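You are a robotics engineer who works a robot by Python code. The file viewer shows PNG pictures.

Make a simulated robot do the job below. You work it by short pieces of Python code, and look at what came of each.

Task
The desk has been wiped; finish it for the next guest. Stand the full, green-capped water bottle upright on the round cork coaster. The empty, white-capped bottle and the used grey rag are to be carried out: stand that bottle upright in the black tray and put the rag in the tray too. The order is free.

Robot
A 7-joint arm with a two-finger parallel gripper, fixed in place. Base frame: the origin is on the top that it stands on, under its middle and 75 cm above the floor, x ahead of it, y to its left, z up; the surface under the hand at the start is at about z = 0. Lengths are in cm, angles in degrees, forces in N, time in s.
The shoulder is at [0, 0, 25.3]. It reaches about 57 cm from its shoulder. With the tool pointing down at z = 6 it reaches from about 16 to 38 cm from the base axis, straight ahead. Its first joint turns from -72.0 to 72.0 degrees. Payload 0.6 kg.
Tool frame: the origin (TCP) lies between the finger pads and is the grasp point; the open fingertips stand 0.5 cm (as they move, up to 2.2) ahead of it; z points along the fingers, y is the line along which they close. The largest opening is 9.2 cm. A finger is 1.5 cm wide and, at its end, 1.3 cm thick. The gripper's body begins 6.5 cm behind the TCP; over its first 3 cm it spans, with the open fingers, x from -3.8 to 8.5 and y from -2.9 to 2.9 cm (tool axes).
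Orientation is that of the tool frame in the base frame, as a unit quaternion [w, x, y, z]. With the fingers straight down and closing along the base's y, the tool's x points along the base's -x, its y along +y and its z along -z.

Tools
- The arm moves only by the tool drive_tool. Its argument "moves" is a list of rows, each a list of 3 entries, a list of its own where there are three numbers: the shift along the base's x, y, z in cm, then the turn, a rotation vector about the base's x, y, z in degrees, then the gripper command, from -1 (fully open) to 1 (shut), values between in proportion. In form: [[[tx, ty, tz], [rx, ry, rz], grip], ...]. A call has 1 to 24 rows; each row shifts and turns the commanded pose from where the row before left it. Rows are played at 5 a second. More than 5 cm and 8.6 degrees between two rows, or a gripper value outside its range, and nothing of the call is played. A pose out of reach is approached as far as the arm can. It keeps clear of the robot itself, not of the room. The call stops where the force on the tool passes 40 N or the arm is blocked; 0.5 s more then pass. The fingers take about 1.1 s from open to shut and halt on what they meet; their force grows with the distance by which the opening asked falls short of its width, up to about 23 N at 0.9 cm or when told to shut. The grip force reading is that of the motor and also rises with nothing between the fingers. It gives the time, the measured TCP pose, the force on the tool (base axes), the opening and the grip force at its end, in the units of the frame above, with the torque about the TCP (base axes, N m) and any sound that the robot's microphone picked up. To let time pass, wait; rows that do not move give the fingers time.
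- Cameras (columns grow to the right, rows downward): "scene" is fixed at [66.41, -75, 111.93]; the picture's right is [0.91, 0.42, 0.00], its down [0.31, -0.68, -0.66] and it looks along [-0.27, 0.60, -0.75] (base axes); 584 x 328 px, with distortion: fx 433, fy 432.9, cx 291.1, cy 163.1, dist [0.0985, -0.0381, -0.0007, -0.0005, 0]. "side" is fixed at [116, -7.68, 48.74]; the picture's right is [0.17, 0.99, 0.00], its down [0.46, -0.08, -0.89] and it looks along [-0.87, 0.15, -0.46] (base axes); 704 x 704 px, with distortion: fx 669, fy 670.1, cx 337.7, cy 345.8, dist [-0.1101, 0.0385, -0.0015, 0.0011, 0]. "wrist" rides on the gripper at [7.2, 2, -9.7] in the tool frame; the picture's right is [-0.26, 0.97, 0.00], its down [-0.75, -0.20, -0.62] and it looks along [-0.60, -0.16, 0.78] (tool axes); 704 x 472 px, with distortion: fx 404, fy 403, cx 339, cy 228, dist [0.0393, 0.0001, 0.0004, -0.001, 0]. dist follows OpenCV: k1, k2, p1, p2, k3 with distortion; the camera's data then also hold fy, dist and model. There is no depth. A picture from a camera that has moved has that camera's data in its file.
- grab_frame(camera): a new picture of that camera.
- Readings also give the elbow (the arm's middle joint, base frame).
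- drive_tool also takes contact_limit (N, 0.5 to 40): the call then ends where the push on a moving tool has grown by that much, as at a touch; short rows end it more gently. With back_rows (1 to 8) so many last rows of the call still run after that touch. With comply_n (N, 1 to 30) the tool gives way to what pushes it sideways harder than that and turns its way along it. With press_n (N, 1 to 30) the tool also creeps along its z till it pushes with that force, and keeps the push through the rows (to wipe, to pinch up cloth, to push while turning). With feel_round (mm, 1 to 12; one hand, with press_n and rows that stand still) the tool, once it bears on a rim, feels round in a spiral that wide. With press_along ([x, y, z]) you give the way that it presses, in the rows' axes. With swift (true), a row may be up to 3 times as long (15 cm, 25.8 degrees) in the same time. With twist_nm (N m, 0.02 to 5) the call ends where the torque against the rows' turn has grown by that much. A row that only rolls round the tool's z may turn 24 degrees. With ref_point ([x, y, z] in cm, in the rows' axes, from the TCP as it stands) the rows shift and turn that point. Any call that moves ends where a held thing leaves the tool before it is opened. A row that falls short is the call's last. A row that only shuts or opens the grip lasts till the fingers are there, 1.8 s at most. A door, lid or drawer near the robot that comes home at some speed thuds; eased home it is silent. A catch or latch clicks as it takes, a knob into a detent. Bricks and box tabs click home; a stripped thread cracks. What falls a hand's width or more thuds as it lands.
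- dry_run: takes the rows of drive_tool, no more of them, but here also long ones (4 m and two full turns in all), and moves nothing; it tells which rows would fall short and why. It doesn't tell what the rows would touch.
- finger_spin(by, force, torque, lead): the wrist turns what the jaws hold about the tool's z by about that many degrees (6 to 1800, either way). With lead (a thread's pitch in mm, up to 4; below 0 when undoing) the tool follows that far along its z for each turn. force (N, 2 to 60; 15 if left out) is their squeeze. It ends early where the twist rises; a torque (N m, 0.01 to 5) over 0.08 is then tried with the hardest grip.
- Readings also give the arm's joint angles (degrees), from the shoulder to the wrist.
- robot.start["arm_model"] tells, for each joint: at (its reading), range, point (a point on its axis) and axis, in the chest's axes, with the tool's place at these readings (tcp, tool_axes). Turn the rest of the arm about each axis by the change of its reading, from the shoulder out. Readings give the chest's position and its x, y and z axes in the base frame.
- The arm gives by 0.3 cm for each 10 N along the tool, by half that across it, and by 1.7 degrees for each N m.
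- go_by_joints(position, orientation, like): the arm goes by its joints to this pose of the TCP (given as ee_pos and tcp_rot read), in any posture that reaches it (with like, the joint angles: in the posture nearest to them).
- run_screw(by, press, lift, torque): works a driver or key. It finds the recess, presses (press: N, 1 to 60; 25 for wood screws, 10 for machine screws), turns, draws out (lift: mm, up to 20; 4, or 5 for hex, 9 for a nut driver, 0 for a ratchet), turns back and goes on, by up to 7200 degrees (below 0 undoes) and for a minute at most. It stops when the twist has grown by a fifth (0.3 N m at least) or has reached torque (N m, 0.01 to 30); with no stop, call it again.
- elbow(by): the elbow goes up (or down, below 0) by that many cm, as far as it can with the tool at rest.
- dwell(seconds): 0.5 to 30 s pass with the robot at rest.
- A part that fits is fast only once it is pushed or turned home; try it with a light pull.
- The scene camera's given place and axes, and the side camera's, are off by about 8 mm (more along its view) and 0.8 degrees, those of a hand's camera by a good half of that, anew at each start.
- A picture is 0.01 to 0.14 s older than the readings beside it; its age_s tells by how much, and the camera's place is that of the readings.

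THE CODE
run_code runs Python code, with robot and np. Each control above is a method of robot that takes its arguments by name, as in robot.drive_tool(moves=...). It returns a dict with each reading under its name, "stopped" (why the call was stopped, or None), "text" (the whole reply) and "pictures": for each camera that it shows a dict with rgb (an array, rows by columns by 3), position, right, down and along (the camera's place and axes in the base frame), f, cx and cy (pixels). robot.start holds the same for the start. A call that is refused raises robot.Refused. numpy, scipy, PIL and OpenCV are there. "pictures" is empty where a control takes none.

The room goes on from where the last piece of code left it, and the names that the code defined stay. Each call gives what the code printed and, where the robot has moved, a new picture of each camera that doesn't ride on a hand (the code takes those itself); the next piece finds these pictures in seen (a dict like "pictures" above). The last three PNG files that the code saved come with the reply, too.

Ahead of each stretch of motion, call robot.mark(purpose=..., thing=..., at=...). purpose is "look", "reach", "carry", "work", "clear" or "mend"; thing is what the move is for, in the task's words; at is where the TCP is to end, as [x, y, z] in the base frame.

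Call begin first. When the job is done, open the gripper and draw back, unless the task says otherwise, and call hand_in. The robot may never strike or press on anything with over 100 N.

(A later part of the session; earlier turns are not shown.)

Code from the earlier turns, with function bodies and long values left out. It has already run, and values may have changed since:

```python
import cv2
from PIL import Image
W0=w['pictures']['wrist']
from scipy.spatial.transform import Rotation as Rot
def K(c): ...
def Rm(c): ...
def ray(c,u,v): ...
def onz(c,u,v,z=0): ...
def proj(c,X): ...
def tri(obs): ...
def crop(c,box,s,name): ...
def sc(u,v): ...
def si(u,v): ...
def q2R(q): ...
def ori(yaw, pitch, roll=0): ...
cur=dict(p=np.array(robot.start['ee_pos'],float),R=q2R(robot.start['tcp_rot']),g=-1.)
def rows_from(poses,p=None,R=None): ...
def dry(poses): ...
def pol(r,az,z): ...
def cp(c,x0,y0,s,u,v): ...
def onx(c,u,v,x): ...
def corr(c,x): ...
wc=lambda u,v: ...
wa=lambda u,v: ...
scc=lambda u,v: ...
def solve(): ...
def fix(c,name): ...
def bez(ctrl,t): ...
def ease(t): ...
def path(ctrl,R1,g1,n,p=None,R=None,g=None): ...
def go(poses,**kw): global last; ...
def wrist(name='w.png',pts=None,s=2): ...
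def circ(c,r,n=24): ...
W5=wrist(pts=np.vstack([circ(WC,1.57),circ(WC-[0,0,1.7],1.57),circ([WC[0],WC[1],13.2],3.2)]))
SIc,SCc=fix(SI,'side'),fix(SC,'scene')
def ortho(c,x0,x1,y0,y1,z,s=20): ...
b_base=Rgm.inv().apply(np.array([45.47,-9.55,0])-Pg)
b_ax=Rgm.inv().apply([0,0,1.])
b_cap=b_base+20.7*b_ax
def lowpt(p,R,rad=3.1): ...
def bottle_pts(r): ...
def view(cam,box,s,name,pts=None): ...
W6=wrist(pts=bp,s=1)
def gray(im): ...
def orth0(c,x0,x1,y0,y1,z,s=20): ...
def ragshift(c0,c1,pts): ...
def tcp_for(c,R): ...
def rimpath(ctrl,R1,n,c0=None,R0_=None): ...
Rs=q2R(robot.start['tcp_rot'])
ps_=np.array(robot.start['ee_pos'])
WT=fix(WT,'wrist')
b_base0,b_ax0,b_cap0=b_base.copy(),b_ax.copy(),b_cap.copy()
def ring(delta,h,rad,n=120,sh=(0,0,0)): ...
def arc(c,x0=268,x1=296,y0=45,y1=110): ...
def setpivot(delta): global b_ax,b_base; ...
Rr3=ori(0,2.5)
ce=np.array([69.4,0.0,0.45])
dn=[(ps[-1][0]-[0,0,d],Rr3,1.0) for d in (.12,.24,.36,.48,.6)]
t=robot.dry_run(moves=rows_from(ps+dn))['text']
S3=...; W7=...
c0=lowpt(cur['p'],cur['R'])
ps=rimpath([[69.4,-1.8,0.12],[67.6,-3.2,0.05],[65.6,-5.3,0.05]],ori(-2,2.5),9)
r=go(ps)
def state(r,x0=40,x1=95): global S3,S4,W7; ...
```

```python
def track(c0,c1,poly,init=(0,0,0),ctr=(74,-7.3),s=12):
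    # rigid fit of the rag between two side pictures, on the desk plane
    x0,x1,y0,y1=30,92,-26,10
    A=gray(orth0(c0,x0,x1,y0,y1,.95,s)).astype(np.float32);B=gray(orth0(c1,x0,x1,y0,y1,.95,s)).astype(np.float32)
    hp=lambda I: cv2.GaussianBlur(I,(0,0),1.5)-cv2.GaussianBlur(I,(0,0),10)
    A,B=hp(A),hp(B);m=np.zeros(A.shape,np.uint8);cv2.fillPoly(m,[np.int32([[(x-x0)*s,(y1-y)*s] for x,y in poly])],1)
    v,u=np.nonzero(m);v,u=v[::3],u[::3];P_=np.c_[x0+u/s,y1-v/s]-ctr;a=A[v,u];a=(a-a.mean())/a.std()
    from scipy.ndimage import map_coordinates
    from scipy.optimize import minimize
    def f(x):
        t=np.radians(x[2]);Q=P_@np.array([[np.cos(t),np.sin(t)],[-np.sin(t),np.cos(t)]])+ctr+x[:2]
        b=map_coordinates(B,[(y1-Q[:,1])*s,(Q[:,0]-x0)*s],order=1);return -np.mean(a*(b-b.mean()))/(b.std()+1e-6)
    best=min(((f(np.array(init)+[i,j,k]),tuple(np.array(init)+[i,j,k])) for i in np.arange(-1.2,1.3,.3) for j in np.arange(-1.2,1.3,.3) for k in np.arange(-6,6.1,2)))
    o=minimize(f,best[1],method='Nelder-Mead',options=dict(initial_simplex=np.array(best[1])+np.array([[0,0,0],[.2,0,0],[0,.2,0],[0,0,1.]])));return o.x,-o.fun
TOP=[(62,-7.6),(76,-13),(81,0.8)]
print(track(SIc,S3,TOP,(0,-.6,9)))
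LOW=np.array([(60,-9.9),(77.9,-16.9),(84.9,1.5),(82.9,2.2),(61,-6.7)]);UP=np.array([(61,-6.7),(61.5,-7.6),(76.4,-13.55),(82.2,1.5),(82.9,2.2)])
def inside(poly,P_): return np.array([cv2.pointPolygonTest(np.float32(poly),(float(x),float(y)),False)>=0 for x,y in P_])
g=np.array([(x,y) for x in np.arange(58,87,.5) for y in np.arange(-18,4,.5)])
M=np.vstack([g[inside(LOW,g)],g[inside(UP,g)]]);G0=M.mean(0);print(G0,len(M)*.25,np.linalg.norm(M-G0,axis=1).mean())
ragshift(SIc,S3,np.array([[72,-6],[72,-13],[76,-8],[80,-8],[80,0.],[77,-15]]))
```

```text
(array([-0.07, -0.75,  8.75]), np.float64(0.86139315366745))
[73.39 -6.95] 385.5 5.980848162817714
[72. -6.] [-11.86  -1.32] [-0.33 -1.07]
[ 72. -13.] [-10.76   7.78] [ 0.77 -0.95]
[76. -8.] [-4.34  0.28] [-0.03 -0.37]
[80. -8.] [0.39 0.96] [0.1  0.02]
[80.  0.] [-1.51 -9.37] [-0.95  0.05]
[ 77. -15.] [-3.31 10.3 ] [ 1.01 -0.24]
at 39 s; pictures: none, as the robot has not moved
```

```python
import time,math
HULL=np.array([(60,-9.9),(77.9,-16.9),(84.9,1.5),(82.9,2.2),(61,-6.7)])-G0   # ccw
EN=np.array([[(b-a)[1],-(b-a)[0]]/np.linalg.norm(b-a) for a,b in zip(HULL,np.roll(HULL,-1,0))]);ED=(EN*HULL).sum(1)
EH=np.array([.33,.33,.5,.65,.4])
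def Dshape(h,al):
    al=np.radians(al);e=np.linspace(0,h/np.sin(al),7) # depth into the cylinder from its lowest line
    x=(h-e/np.cos(np.pi/2-al))*(-np.tan(al))*1.0
    x=-h*np.tan(al)+e/np.cos(al);y=np.sqrt(2*3.15*e-e*e);return np.vstack([np.c_[x,y],np.c_[x,-y][1:]])
def simv(S,traj,yaw,al=52,psi=33,c=5.7):
    # S (n,3) x,y,theta(rad); traj (n,T,2); yaw (n,T)
    S=S.copy();mu=np.tan(np.radians(psi));DS=np.array([Dshape(h,al) for h in EH]);n=len(S);ar=np.arange(n);pen0=None;hist=[]
    for k in range(traj.shape[1]):
        ct,st=np.cos(S[:,2]),np.sin(S[:,2]);d=traj[:,k]-S[:,:2]
        pb=np.c_[ct*d[:,0]+st*d[:,1],-st*d[:,0]+ct*d[:,1]];a=yaw[:,k]-S[:,2];ca,sa=np.cos(a)[:,None,None],np.sin(a)[:,None,None]
        X=pb[:,0,None,None]+ca*DS[None,...,0]-sa*DS[None,...,1];Y=pb[:,1,None,None]+sa*DS[None,...,0]+ca*DS[None,...,1]
        sd=X*EN[None,:,0,None]+Y*EN[None,:,1,None]-ED[None,:,None];j=sd.argmin(2);m=sd.min(2);e=m.argmax(1);pen=np.maximum(-m[ar,e],0)
        if k==0: pen0=-m[ar,e];hist.append(S.copy());continue
        r=np.c_[X[ar,e,j[ar,e]],Y[ar,e,j[ar,e]]];nn=-EN[e];tt=np.c_[-nn[:,1],nn[:,0]]
        v=traj[:,k]-traj[:,k-1];vb=np.c_[ct*v[:,0]+st*v[:,1],-st*v[:,0]+ct*v[:,1]];vt=(vb*tt).sum(1)
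        an=(r[:,0]*nn[:,1]-r[:,1]*nn[:,0])/c;at=(r[:,0]*tt[:,1]-r[:,1]*tt[:,0])/c
        A,B,C=1+an*an,an*at,1+at*at;det=A*C-B*B;fn=(C*pen-B*vt)/det;ft=(A*vt-B*pen)/det
        sl=np.abs(ft)>mu*fn;sg=np.sign(ft);fn2=pen/np.maximum(A+B*mu*sg,.3)
        fn=np.where(sl,fn2,fn)*(pen>0);ft=np.where(sl,mu*sg*fn2,ft)*(pen>0)
        db=fn[:,None]*nn+ft[:,None]*tt;S[:,0]+=ct*db[:,0]-st*db[:,1];S[:,1]+=st*db[:,0]+ct*db[:,1];S[:,2]+=(fn*an+ft*at)/c;hist.append(S.copy())
    return S,pen0,np.array(hist)
T=np.linspace(0,1,40)
tr=np.array([bez([[69.4,0],[69.4,-1.8],[67.6,-3.2],[65.6,-5.2]],t) for t in T])[None]
S,_,_=simv(np.array([[G0[0],G0[1],0.]]),tr,np.zeros((1,40)),48);print(S[0,:2]-G0,np.degrees(S[0,2]))
def hullw(S):
    ct,st=np.cos(S[...,2])[...,None],np.sin(S[...,2])[...,None]
    return S[...,0,None]+ct*HULL[:,0]-st*HULL[:,1],S[...,1,None]+st*HULL[:,0]+ct*HULL[:,1]
OBS=np.array([(x,y,2.4) for x,y in [(62.5,3.3),(65,3.5),(67.4,4),(67,6),(66.6,8),(66,11)]]+[(x,2.2,1.5) for x in np.arange(30,58.1,2)])
def clear3(traj,yaw,al):
    al=np.radians(al);ux,uy=np.cos(yaw),np.sin(yaw)
    c=np.stack([traj[...,0]+3.1*np.cos(al)*ux,traj[...,1]+3.1*np.cos(al)*uy,0*ux+3.1*np.sin(al)],-1);a=np.stack([-np.sin(al)*ux,-np.sin(al)*uy,0*ux+np.cos(al)],-1)
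    d=OBS-c[...,None,:];h=(d*a[...,None,:]).sum(-1);rr=np.sqrt(np.maximum((d*d).sum(-1)-h*h,0))-3.2
    return np.where(h>0,rr,np.hypot(np.maximum(rr,0),h)).min((-1,-2))
def roll(X,S0,Rmax,al,psi=33):
    n=len(X);S=np.tile(S0,(n,1));cost=np.zeros(n);Ss=[];Tt=np.linspace(0,1,36)[None,:,None]
    for i in range(X.shape[1]):
        a,b,c_=X[:,i,None,0:2],X[:,i,None,2:4],X[:,i,None,4:6];tr=(1-Tt)**2*a+2*Tt*(1-Tt)*b+Tt**2*c_
        yaw=np.arctan2(tr[...,1],tr[...,0])
        S,p0,h=simv(S,tr,yaw,al,psi);Ss.append(S)
        hx,hy=hullw(h[::3])
        cost+=5*np.maximum(p0+.5,0)+5*np.maximum(np.linalg.norm(tr,axis=2).max(1)-Rmax,0)+5*np.maximum(.8-clear3(tr[:,::3],yaw[:,::3],al),0)
        cost+=3*np.maximum((hy-np.where(hx<58.5,2.,3.))*(hx<68.5),0).max((0,2))+2*np.maximum(-21-hy,0).max((0,2))+.02*np.linalg.norm(np.diff(tr,axis=1),axis=2).sum(1)
    return cost+np.hypot(S[:,0],S[:,1]),Ss
def cem(S0,init,Rmax,al,it=30,n=300,sd0=1.5,psi=33):
    rng=np.random.default_rng(0);m=np.array(init,float);sd=np.full(m.shape,sd0);best=m.copy()
    for _ in range(it):
        X=m+sd*rng.standard_normal((n,)+m.shape);X[0]=best;c_,_=roll(X,S0,Rmax,al,psi);o=np.argsort(c_);E=X[o[:n//8]];best=X[o[0]]
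        sd=.6*sd+.4*np.sqrt(((E-m)**2).mean(0));m=E.mean(0)
    c_,Ss=roll(best[None],S0,Rmax,al,psi);print('R',Rmax,'cost',c_)
    for b,s in zip(best,Ss):print(b,'->',s[0,:2],round(np.degrees(s[0,2])))
    return best
S0=np.array([G0[0]-.12,G0[1]-.84,np.radians(8.75)])
t0=time.time()
init=[[66,-17,62,-10,61,-3],[69.5,2,66,-1,63,-7],[64,-17,60,-10,60,-4],[69.5,0,65,-3,60,-8]]
for Rm_,al in((70.2,53),(72,60)): cem(S0,init,Rm_,al);print(time.time()-t0)
```

```text
[-0.13 -1.48] 12.643952503754333
R 70.2 cost [72.03]
[ 66.   -16.78  61.02 -10.52  57.97  -5.32] -> [73.07 -6.38] -19
[70.13  1.13 66.99 -2.04 65.35 -7.71] -> [ 72.26 -10.38] 21
[ 66.92 -19.86  59.56 -13.    60.12  -5.37] -> [71.88 -7.22] -35
[70.02  0.74 66.44 -2.43 62.38 -7.25] -> [ 70.12 -11.  ] 6
3.6176881790161133
R 72 cost [70.62]
[ 65.71 -18.27  59.54 -11.96  60.24  -3.8 ] -> [73.2 -6. ] -30
[71.88  1.59 66.26 -3.76 63.54 -8.74] -> [ 71.47 -10.88] 16
[ 68.49 -20.6   59.38 -12.13  60.86  -3.46] -> [71.43 -6.59] -45
[71.83  1.08 64.51 -2.06 62.75 -6.15] -> [ 68.41 -11.09] 3
6.751924991607666
at 39 s; pictures: none, as the robot has not moved
```

```python
EH=np.array([.25,.25,.4,.45,.3])
S,_,_=simv(np.array([[G0[0],G0[1],0.]]),tr,np.zeros((1,40)),48);print(S[0,:2]-G0,np.degrees(S[0,2]))
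init=[[69,-17.5,59.5,-12,60,-3.8],[72,1.6,66,-3.7,63.5,-8.7],[68.5,-20,59.4,-12,60.8,-3.5],[72,1,64.5,-2,60,-8]]
for psi in(33,45): cem(S0,init,72.4,62,it=70,n=400,psi=psi)
for psi in(33,45): cem(S0,init[:2],72.4,62,it=50,n=400,psi=psi)
setpivot(24)
for c_,al in(([72.3,1.5,0],62),([69.5,-17.5,0],62),([72.6,1.5,0],63),([73,1.5,0],64)):
    R_=ori(np.degrees(np.arctan2(c_[1],c_[0])),72.3-al);p_=tcp_for(c_,R_);print(p_);dry([(p_+[-2,0,3],R_,1),(p_,R_,1)])
setpivot(2.2)
```

```text
[-0.12 -1.19] 11.253912429508581
R 72.4 cost [69.36]
[ 66.45 -16.54  59.7  -10.22  60.75  -1.93] -> [73.26 -5.61] -36
[ 72.38   1.81  64.27  -3.79  63.33 -10.45] -> [ 71.24 -11.05] 24
[ 69.36 -20.45  58.68 -11.53  60.36  -2.83] -> [70.83 -5.89] -45
[72.38  0.96 64.21 -3.2  60.66 -6.64] -> [ 67.11 -11.05] 0
R 72.4 cost [64.48]
[ 67.84 -17.19  60.46 -10.69  60.83  -3.05] -> [72.78 -5.56] -35
[ 72.34   1.74  63.85  -2.28  63.19 -10.17] -> [ 69.79 -11.3 ] 30
[ 69.22 -20.79  57.41 -12.06  58.57  -5.05] -> [68.2  -5.48] -42
[72.39  0.5  63.17 -1.83 58.16 -5.48] -> [ 62.17 -10.96] -2
R 72.4 cost [72.33]
[ 64.01 -15.4   59.    -7.5   61.04  -1.7 ] -> [73.31 -5.64] -37
[72.37  1.85 65.54 -3.53 65.2  -5.12] -> [71.21 -9.51] 3
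R 72.4 cost [70.98]
[ 66.46 -16.05  59.89  -8.25  60.73  -2.21] -> [72.78 -5.47] -36
[72.37  1.85 65.02 -2.37 64.05 -6.53] -> [ 69.69 -10.17] 15
[54.81  1.12 12.59]
every row is in reach
[ 52.53 -13.25  12.59]
every row is in reach
[54.9   1.12 12.28]
every row is in reach
[55.09  1.11 11.97]
would fall short: row 2 (row 2: the arm is stretched; short by 0.5 cm and 0.0 degrees; another posture of the arm reaches the last pose)
at 39 s; pictures: scene, side
```

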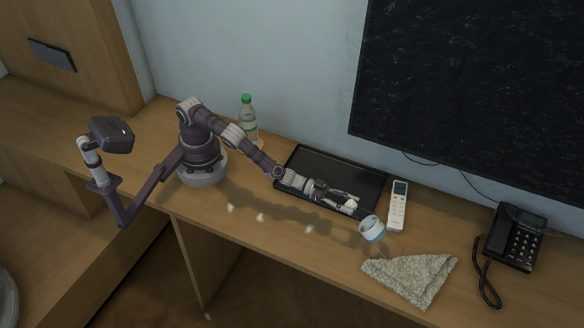

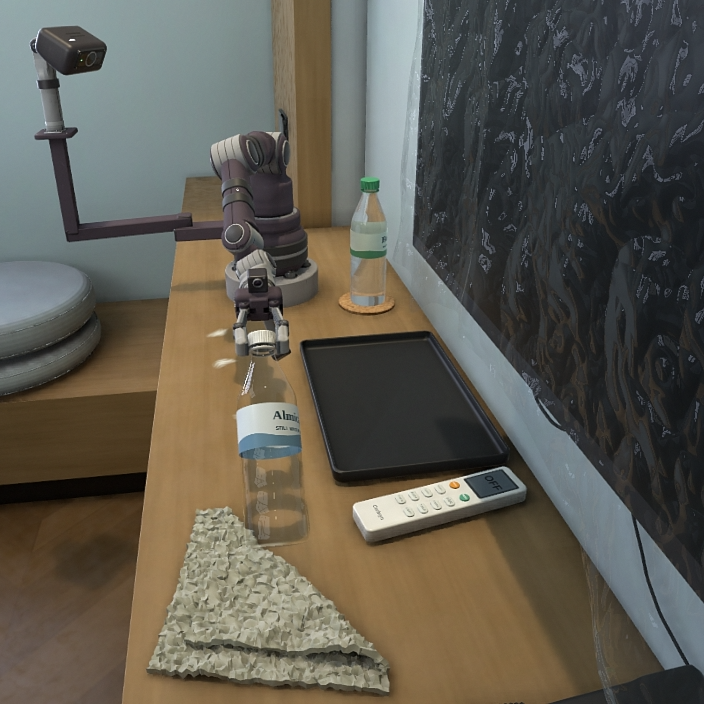

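```python
c0=lowpt(cur['p'],cur['R']);print(c0)
ps=[]
for i in range(1,11):
    t=ease(i/10);setpivot(2.2+21.8*t);R_=ori(-2-2*t,2.5+7.8*t);ps.append((tcp_for(c0+t*np.array([.6,.4,-.25]),R_),R_,1.0))
print(np.array([p for p,_,_ in ps]))
robot.mark(purpose='work',thing='empty, white-capped bottle (lay it flatter to reach the rag)',at=ps[-1][0].round(1).tolist())
r=go(ps,contact_limit=8)
bp=bottle_pts(r);print(lowpt(np.array(r['ee_pos']),q2R(r['tcp_rot'])))
def wring(delta,name='w.png',sh=(0,0,0)):
    c=robot.grab_frame(camera='wrist')['pictures']['wrist'];im=np.array(crop(c,(180,0,480,300),4,name))
    for h,rad in((13.2,3.2),(8.75,3.2),(21.55,1.5)):
        for u,v in proj(WT,ring(delta,h,rad,30,sh)): cv2.circle(im,(int((u+.5-180)*4),int((v+.5)*4)),2,(255,0,0),-1)
    Image.fromarray(im).save(name);return c
W8=wring(24)
view('side',(100,300,460,704),3,'a.png',bp);view('scene',(280,150,480,320),6,'b.png',bp);
```

```text
[65.57 -5.3   0.03]
[[51.5  -4.8  16.12]
 [51.25 -4.72 15.86]
 [50.9  -4.6  15.46]
 [50.48 -4.45 14.96]
 [50.04 -4.29 14.4 ]
 [49.62 -4.12 13.82]
 [49.26 -3.96 13.27]
 [48.98 -3.82 12.8 ]
 [48.79 -3.73 12.48]
 [48.72 -3.7  12.36]]
t: 41.3
ee_pos: [48.6, -3.71, 12.37]
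tcp_rot: [0.641, 0.025, 0.766, -0.023]
wrist_force: [-0.4, -0.1, 0.8]
moment: [-0.05, -0.18, -0.02]
gripper_width: 2.97
grip_force: 22.7
joint angles: [22.9, 72.5, 26.7, 78.7, -6.9, -45.4, -31.9]
elbow: [17.39, -6.4, 29.11]
joints allow a turn about the tool's z of: [290.0, -290.0]
chest position: [-0.1, 0.04, 25.42]
chest axes: [[1.0, 0.0, 0.0], [0.0, 1.0, 0.0], [0.0, 0.0, 1.0]]
[66.08 -4.91 -0.17]
at 41 s; pictures: scene, side, w.png, a.png, b.png
```

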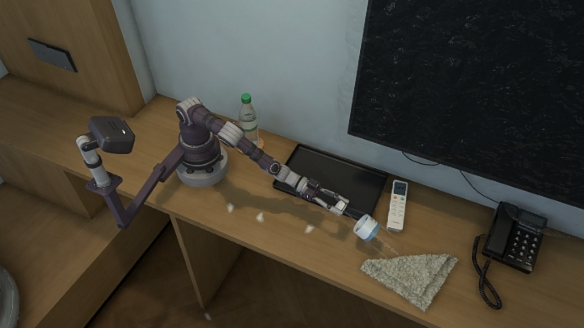

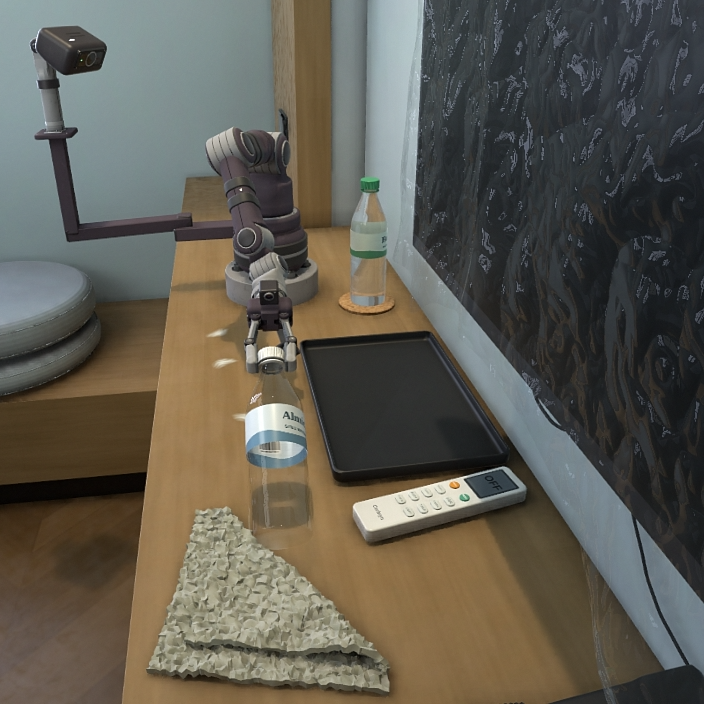

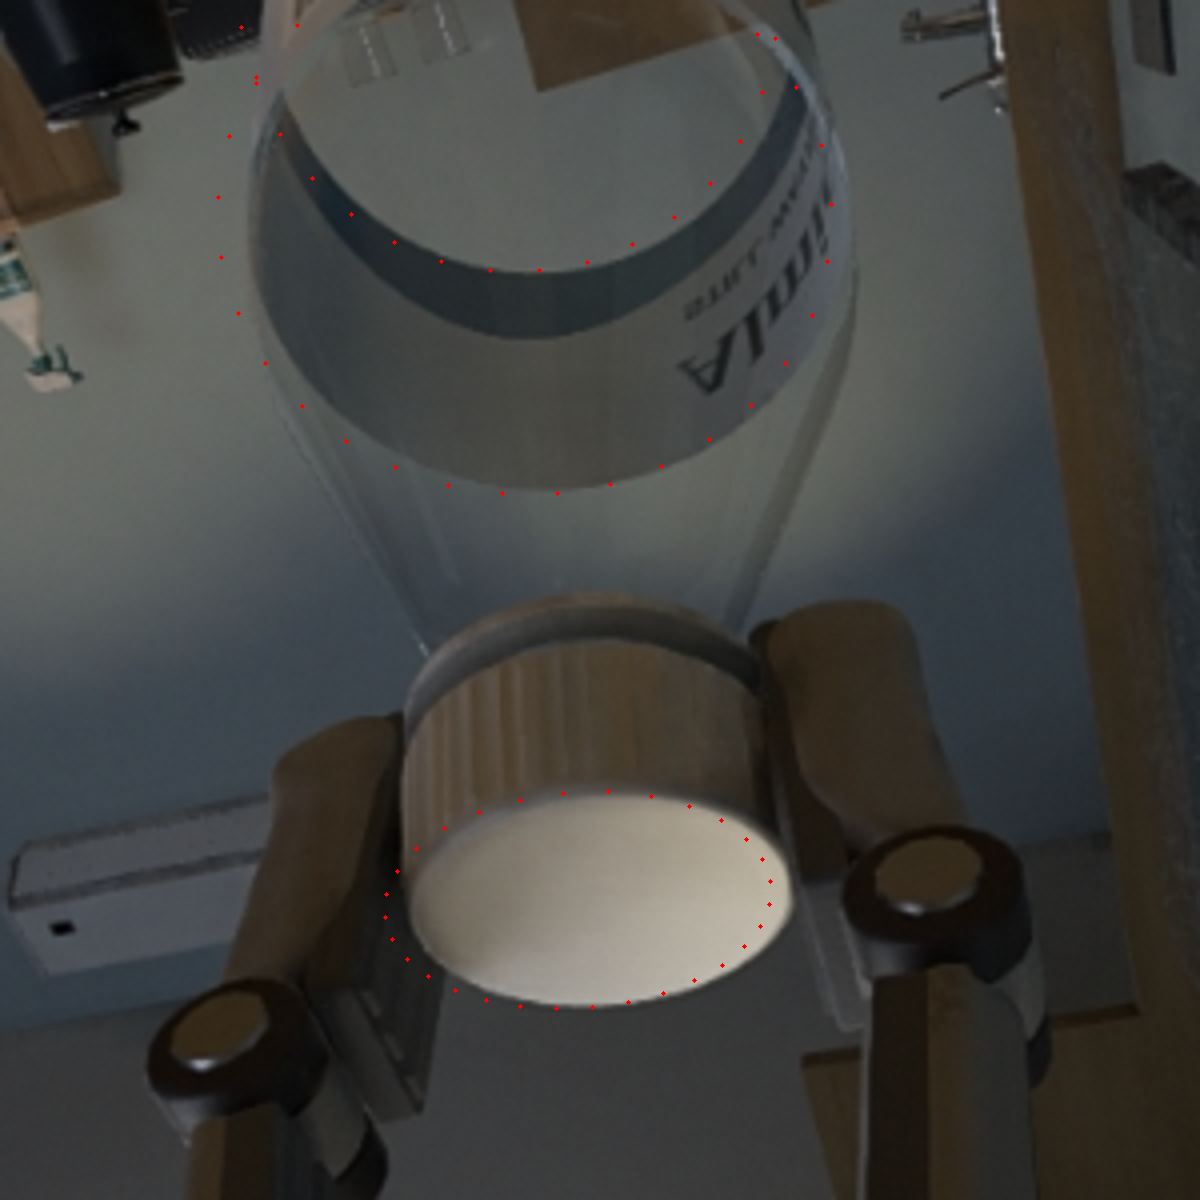

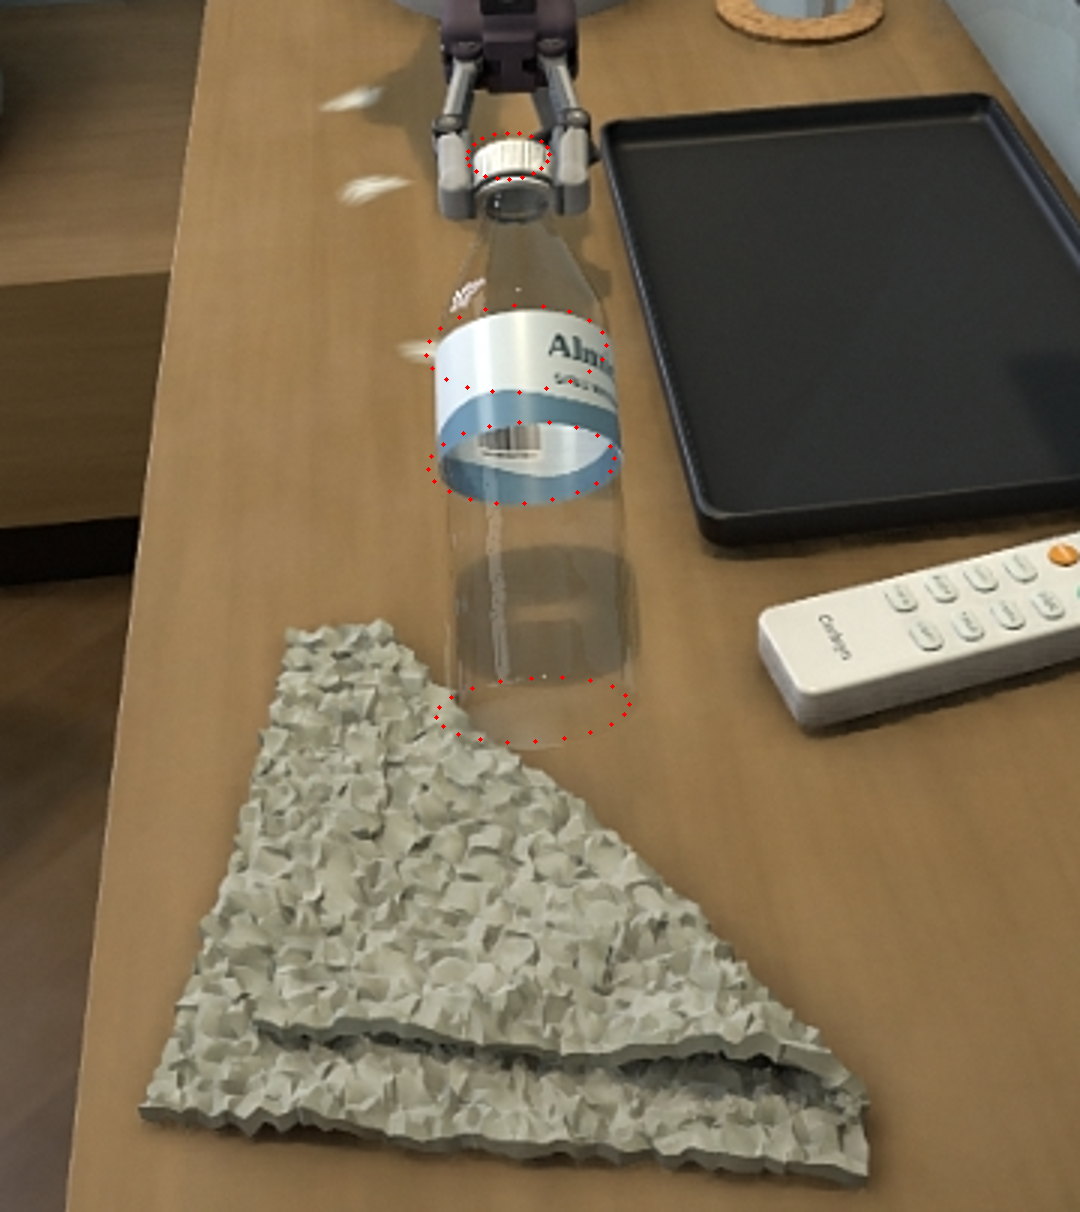

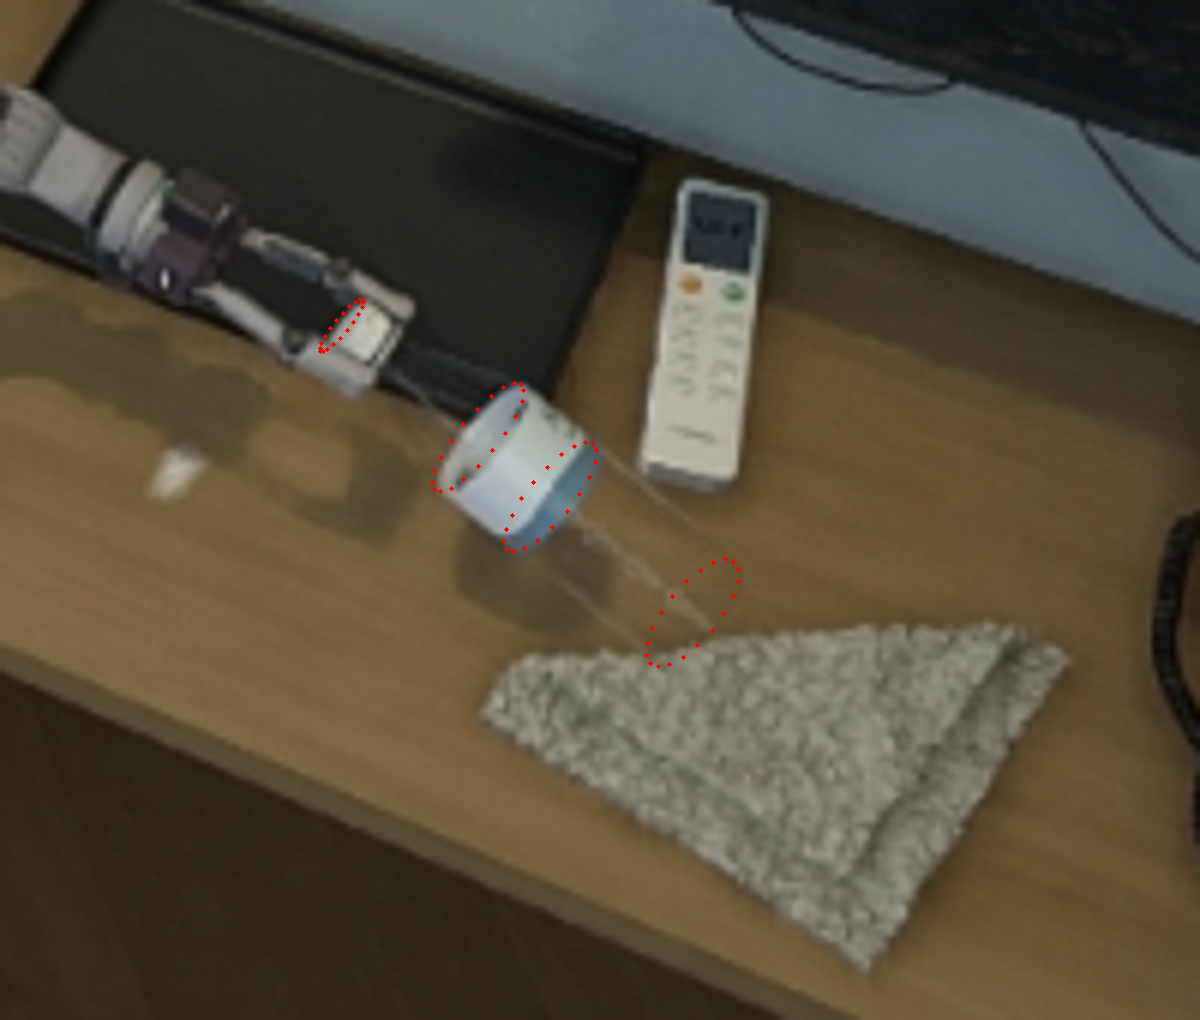

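```python
def Rrad(c,pitch=10.3,dy=0): return ori(np.degrees(np.arctan2(c[1],c[0]))+dy,pitch)
def state(r,x0=40,x1=95):
    global S3,S4,W7
    bp=bottle_pts(r);lp=lowpt(np.array(r['ee_pos']),q2R(r['tcp_rot']));print('rim',lp)
    W7=robot.grab_frame(camera='wrist')['pictures']['wrist'];print('pivot',24+(arc(W7,300,326,50,80)-arc(W8,300,326,50,80))/3.5)
    S3=view('side',(100,350,460,704),3,'a.png',bp);S4=fix(robot.grab_frame(camera='scene')['pictures']['scene'],'scene')
    ims=[ortho(c,x0,x1,-23,8,.8) for c in (S3,S4)]
    for im in ims:
        cv2.circle(im,(int((lp[0]-x0)*20),int((8-lp[1])*20)),5,(0,255,255),-1)
        for q in bp[:20]: cv2.circle(im,(int((q[0]-x0)*20),int((8-q[1])*20)),2,(0,255,255),-1)
    Image.fromarray(np.vstack(ims)).save('b.png')
def hop(ce,n=12,h=3.6,pitch=10.3,dy=0):
    c0=lowpt(cur['p'],cur['R']);ce=np.array(ce,float)
    return rimpath([c0+[0,0,h+.6],(c0+ce)/2+[0,0,h],ce+[0,0,h+.3],ce],Rrad(ce,pitch,dy),n)
def ok(ps):
    t=robot.dry_run(moves=rows_from(ps))['text']
    if not t.startswith('every'): print(t)
    return t.startswith('every')
ZD=-0.08
ps=hop([67.6,-15.7,ZD])
if ok(ps):
    robot.mark(purpose='reach',thing='used grey rag (its other edge, with the bottle rim)',at=ps[-1][0].round(1).tolist())
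    r=go(ps)
    ce=np.array([64.4,-11.3,ZD]);ps=rimpath([[65.8,-13.6,ZD],ce],Rrad(ce),7)
    robot.mark(purpose='work',thing='used grey rag (rake it into reach)',at=ps[-1][0].round(1).tolist())
    r=go(ps);state(r)
```

```text
t: 44.1
ee_pos: [50.46, -11.84, 12.5]
tcp_rot: [0.637, 0.089, 0.762, -0.072]
wrist_force: [0.7, 0.2, -0.3]
moment: [-0.02, -0.08, 0.01]
gripper_width: 2.97
grip_force: 23.0
joint angles: [26.7, 78.7, 25.3, 60.6, -3.9, -35.3, -28.0]
elbow: [17.14, -7.72, 27.06]
joints allow a turn about the tool's z of: [290.0, -290.0]
chest position: [-0.1, 0.04, 25.42]
chest axes: [[1.0, 0.0, 0.0], [0.0, 1.0, 0.0], [0.0, 0.0, 1.0]]
t: 45.8
ee_pos: [47.06, -8.29, 12.41]
tcp_rot: [0.639, 0.068, 0.764, -0.056]
wrist_force: [0.3, -0.3, 0.5]
moment: [-0.02, -0.04, -0.03]
gripper_width: 2.97
grip_force: 23.2
joint angles: [28.2, 69.9, 25.0, 83.9, -6.2, -48.8, -29.3]
elbow: [16.66, -7.77, 30.02]
joints allow a turn about the tool's z of: [290.0, -290.0]
chest position: [-0.1, 0.04, 25.42]
chest axes: [[1.0, 0.0, 0.0], [0.0, 1.0, 0.0], [0.0, 0.0, 1.0]]
rim [ 64.31 -11.33  -0.14]
pivot 24.899038722024493
at 46 s; pictures: scene, side, a.png, b.png
```

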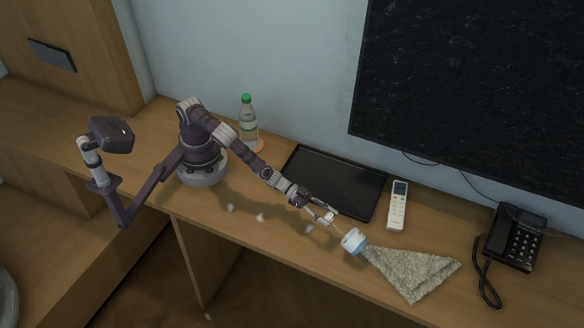

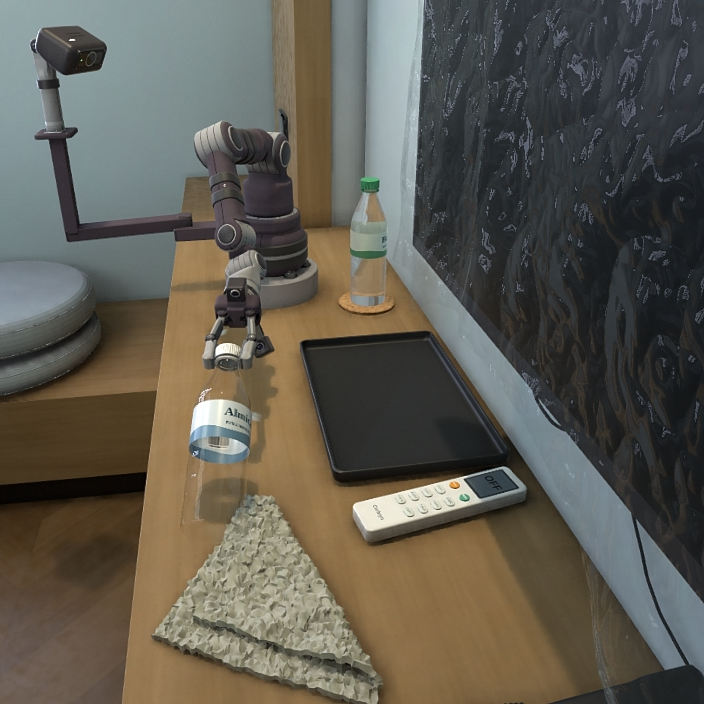

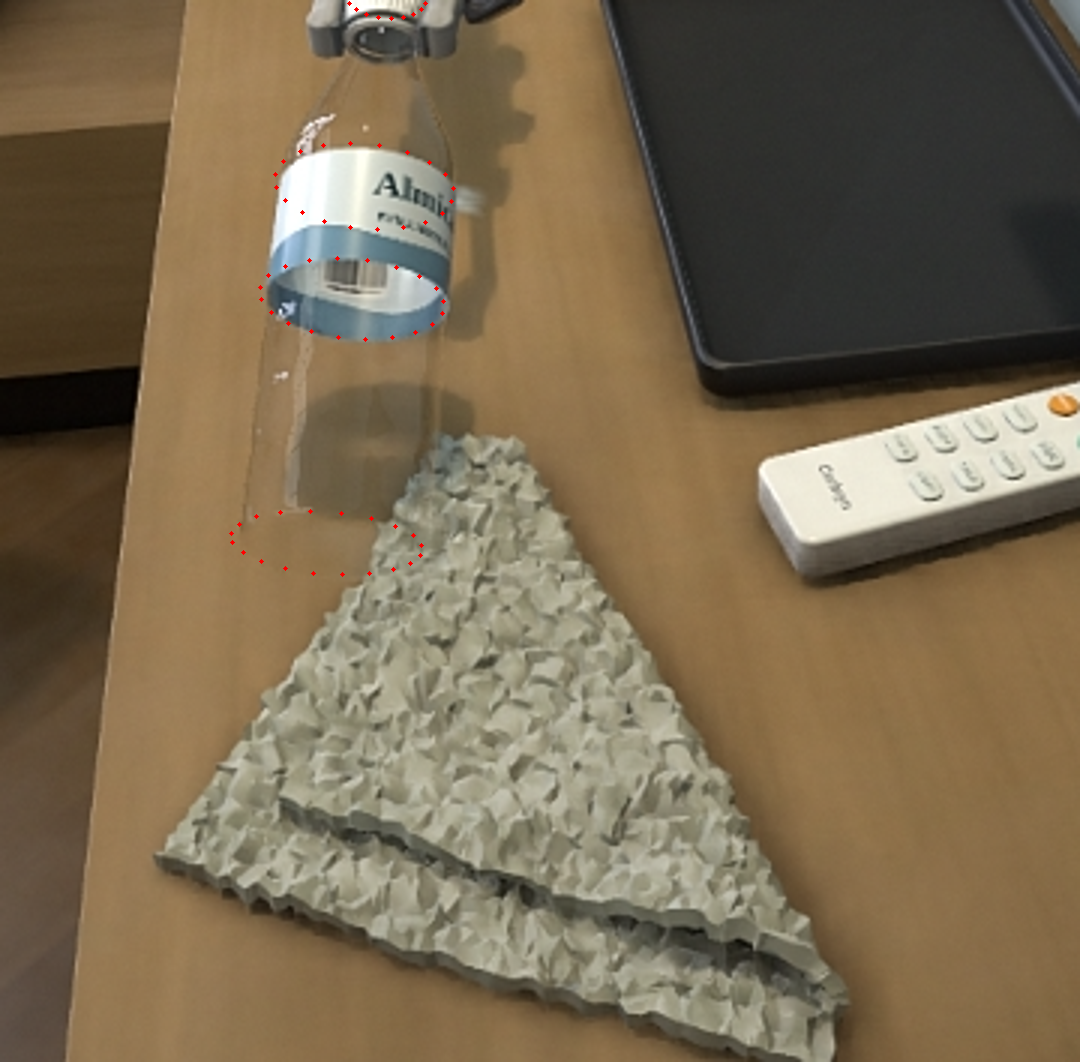

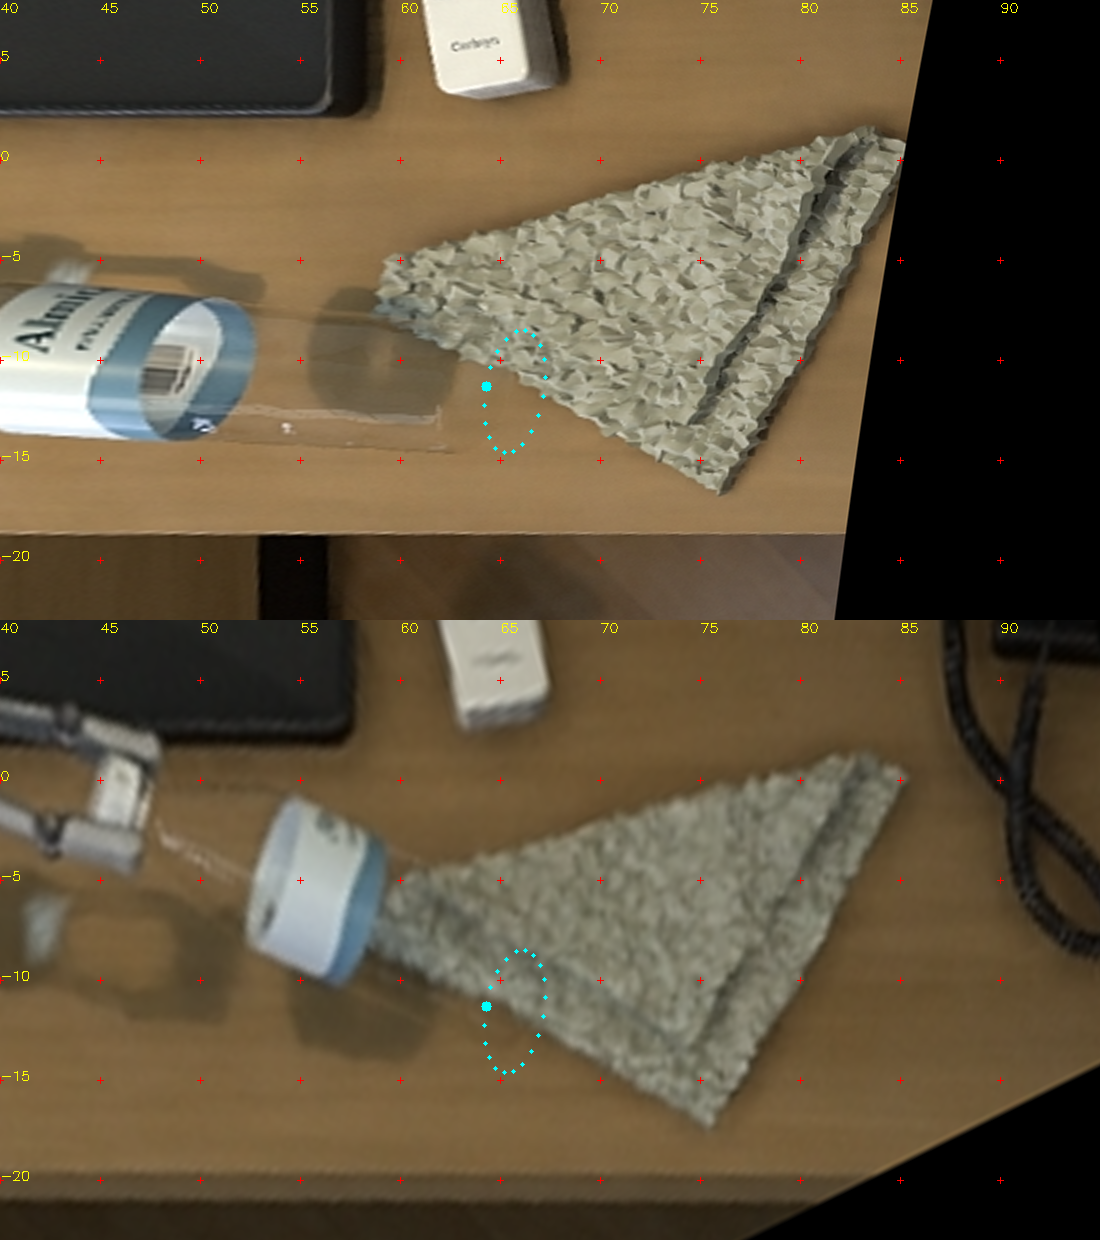

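```python
def ragpose(init):
    x,q=track(SIc,S3,TOP,init,ctr=G0);S=np.array([G0[0]+x[0],G0[1]+x[1],np.radians(x[2])]);print('rag',S[:2],round(x[2],1),'fit',round(q,2));return S
def tobody(S,p):
    c,s=np.cos(S[2]),np.sin(S[2]);d=np.array(p[:2])-S[:2];return np.array([c*d[0]+s*d[1],-s*d[0]+c*d[1]])
def toworld(S,b):
    c,s=np.cos(S[2]),np.sin(S[2]);return S[:2]+np.array([c*b[0]-s*b[1],s*b[0]+c*b[1]])
Sa=ragpose((-1,.6,-6))
for S,p in((S0,[67.6,-15.7]),(Sa,[64.4,-11.3])):
    b=tobody(S,p);print(b,'off edge',b@EN[0]-ED[0],'along',(b-HULL[0])@np.array([-EN[0][1],EN[0][0]]))
b=tobody(S0,[68,-14.3]);print(toworld(Sa,b)-[68,-14.3])
```

```text
rag [72.45 -6.39] -6.7 fit 0.87
[-6.81 -6.95] off edge 1.332615711501533 along 7.589821238244833
[-7.42 -5.82] off edge 0.5024966918653755 along 6.608029736438062
[-2.37  3.05]
at 46 s; pictures: none, as the robot has not moved
```

```python
wring(24)
print(arc(W7,300,326,50,80),arc(W8,300,326,50,80),arc(W7,305,330,105,140),arc(W8,305,330,105,140))
ce=np.array([62.0,-7.0,ZD-.05]);ps=rimpath([[62.9,-9.2,ZD-.05],ce],Rrad(ce),7)
robot.mark(purpose='work',thing='used grey rag (rake it into reach)',at=ps[-1][0].round(1).tolist())
r=go(ps);state(r)
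def ragpose(init,rng=1):
    res=[track(SIc,S3,TOP,np.array(init)+[0,0,k],ctr=G0) for k in ((-10,0,10) if rng else (0,))]
    x,q=max(res,key=lambda a:a[1]);S=np.array([G0[0]+x[0],G0[1]+x[1],np.radians(x[2])]);print('rag',S[:2],round(x[2],1),'fit',round(q,2));return S
Sb=ragpose((-1.2,1.3,-15))
def rel(S,p,e):
    b=tobody(S,p);print('off edge %.2f along %.2f'%(b@EN[e]-ED[e],(b-HULL[e])@np.array([-EN[e][1],EN[e][0]])))
rel(Sb,ce,0)
```

```text
70.52268221574343 67.37604668865771 123.83008658008657 121.76942675159236
t: 47.6
ee_pos: [44.48, -5.18, 12.47]
tcp_rot: [0.642, 0.044, 0.765, -0.036]
wrist_force: [-1.4, -0.3, 0.3]
moment: [-0.03, -0.04, -0.02]
gripper_width: 2.97
grip_force: 22.9
joint angles: [28.3, 65.7, 24.9, 97.8, -11.3, -57.3, -33.7]
elbow: [16.21, -8.11, 31.22]
joints allow a turn about the tool's z of: [290.0, -290.0]
chest position: [-0.1, 0.04, 25.42]
chest axes: [[1.0, 0.0, 0.0], [0.0, 1.0, 0.0], [0.0, 0.0, 1.0]]
rim [61.93 -7.14 -0.02]
pivot 25.211810755665233
rag [71.62 -5.13] -20.4 fit 0.79
off edge 0.18 along 5.47
at 48 s; pictures: scene, side, w.png, a.png, b.png
```

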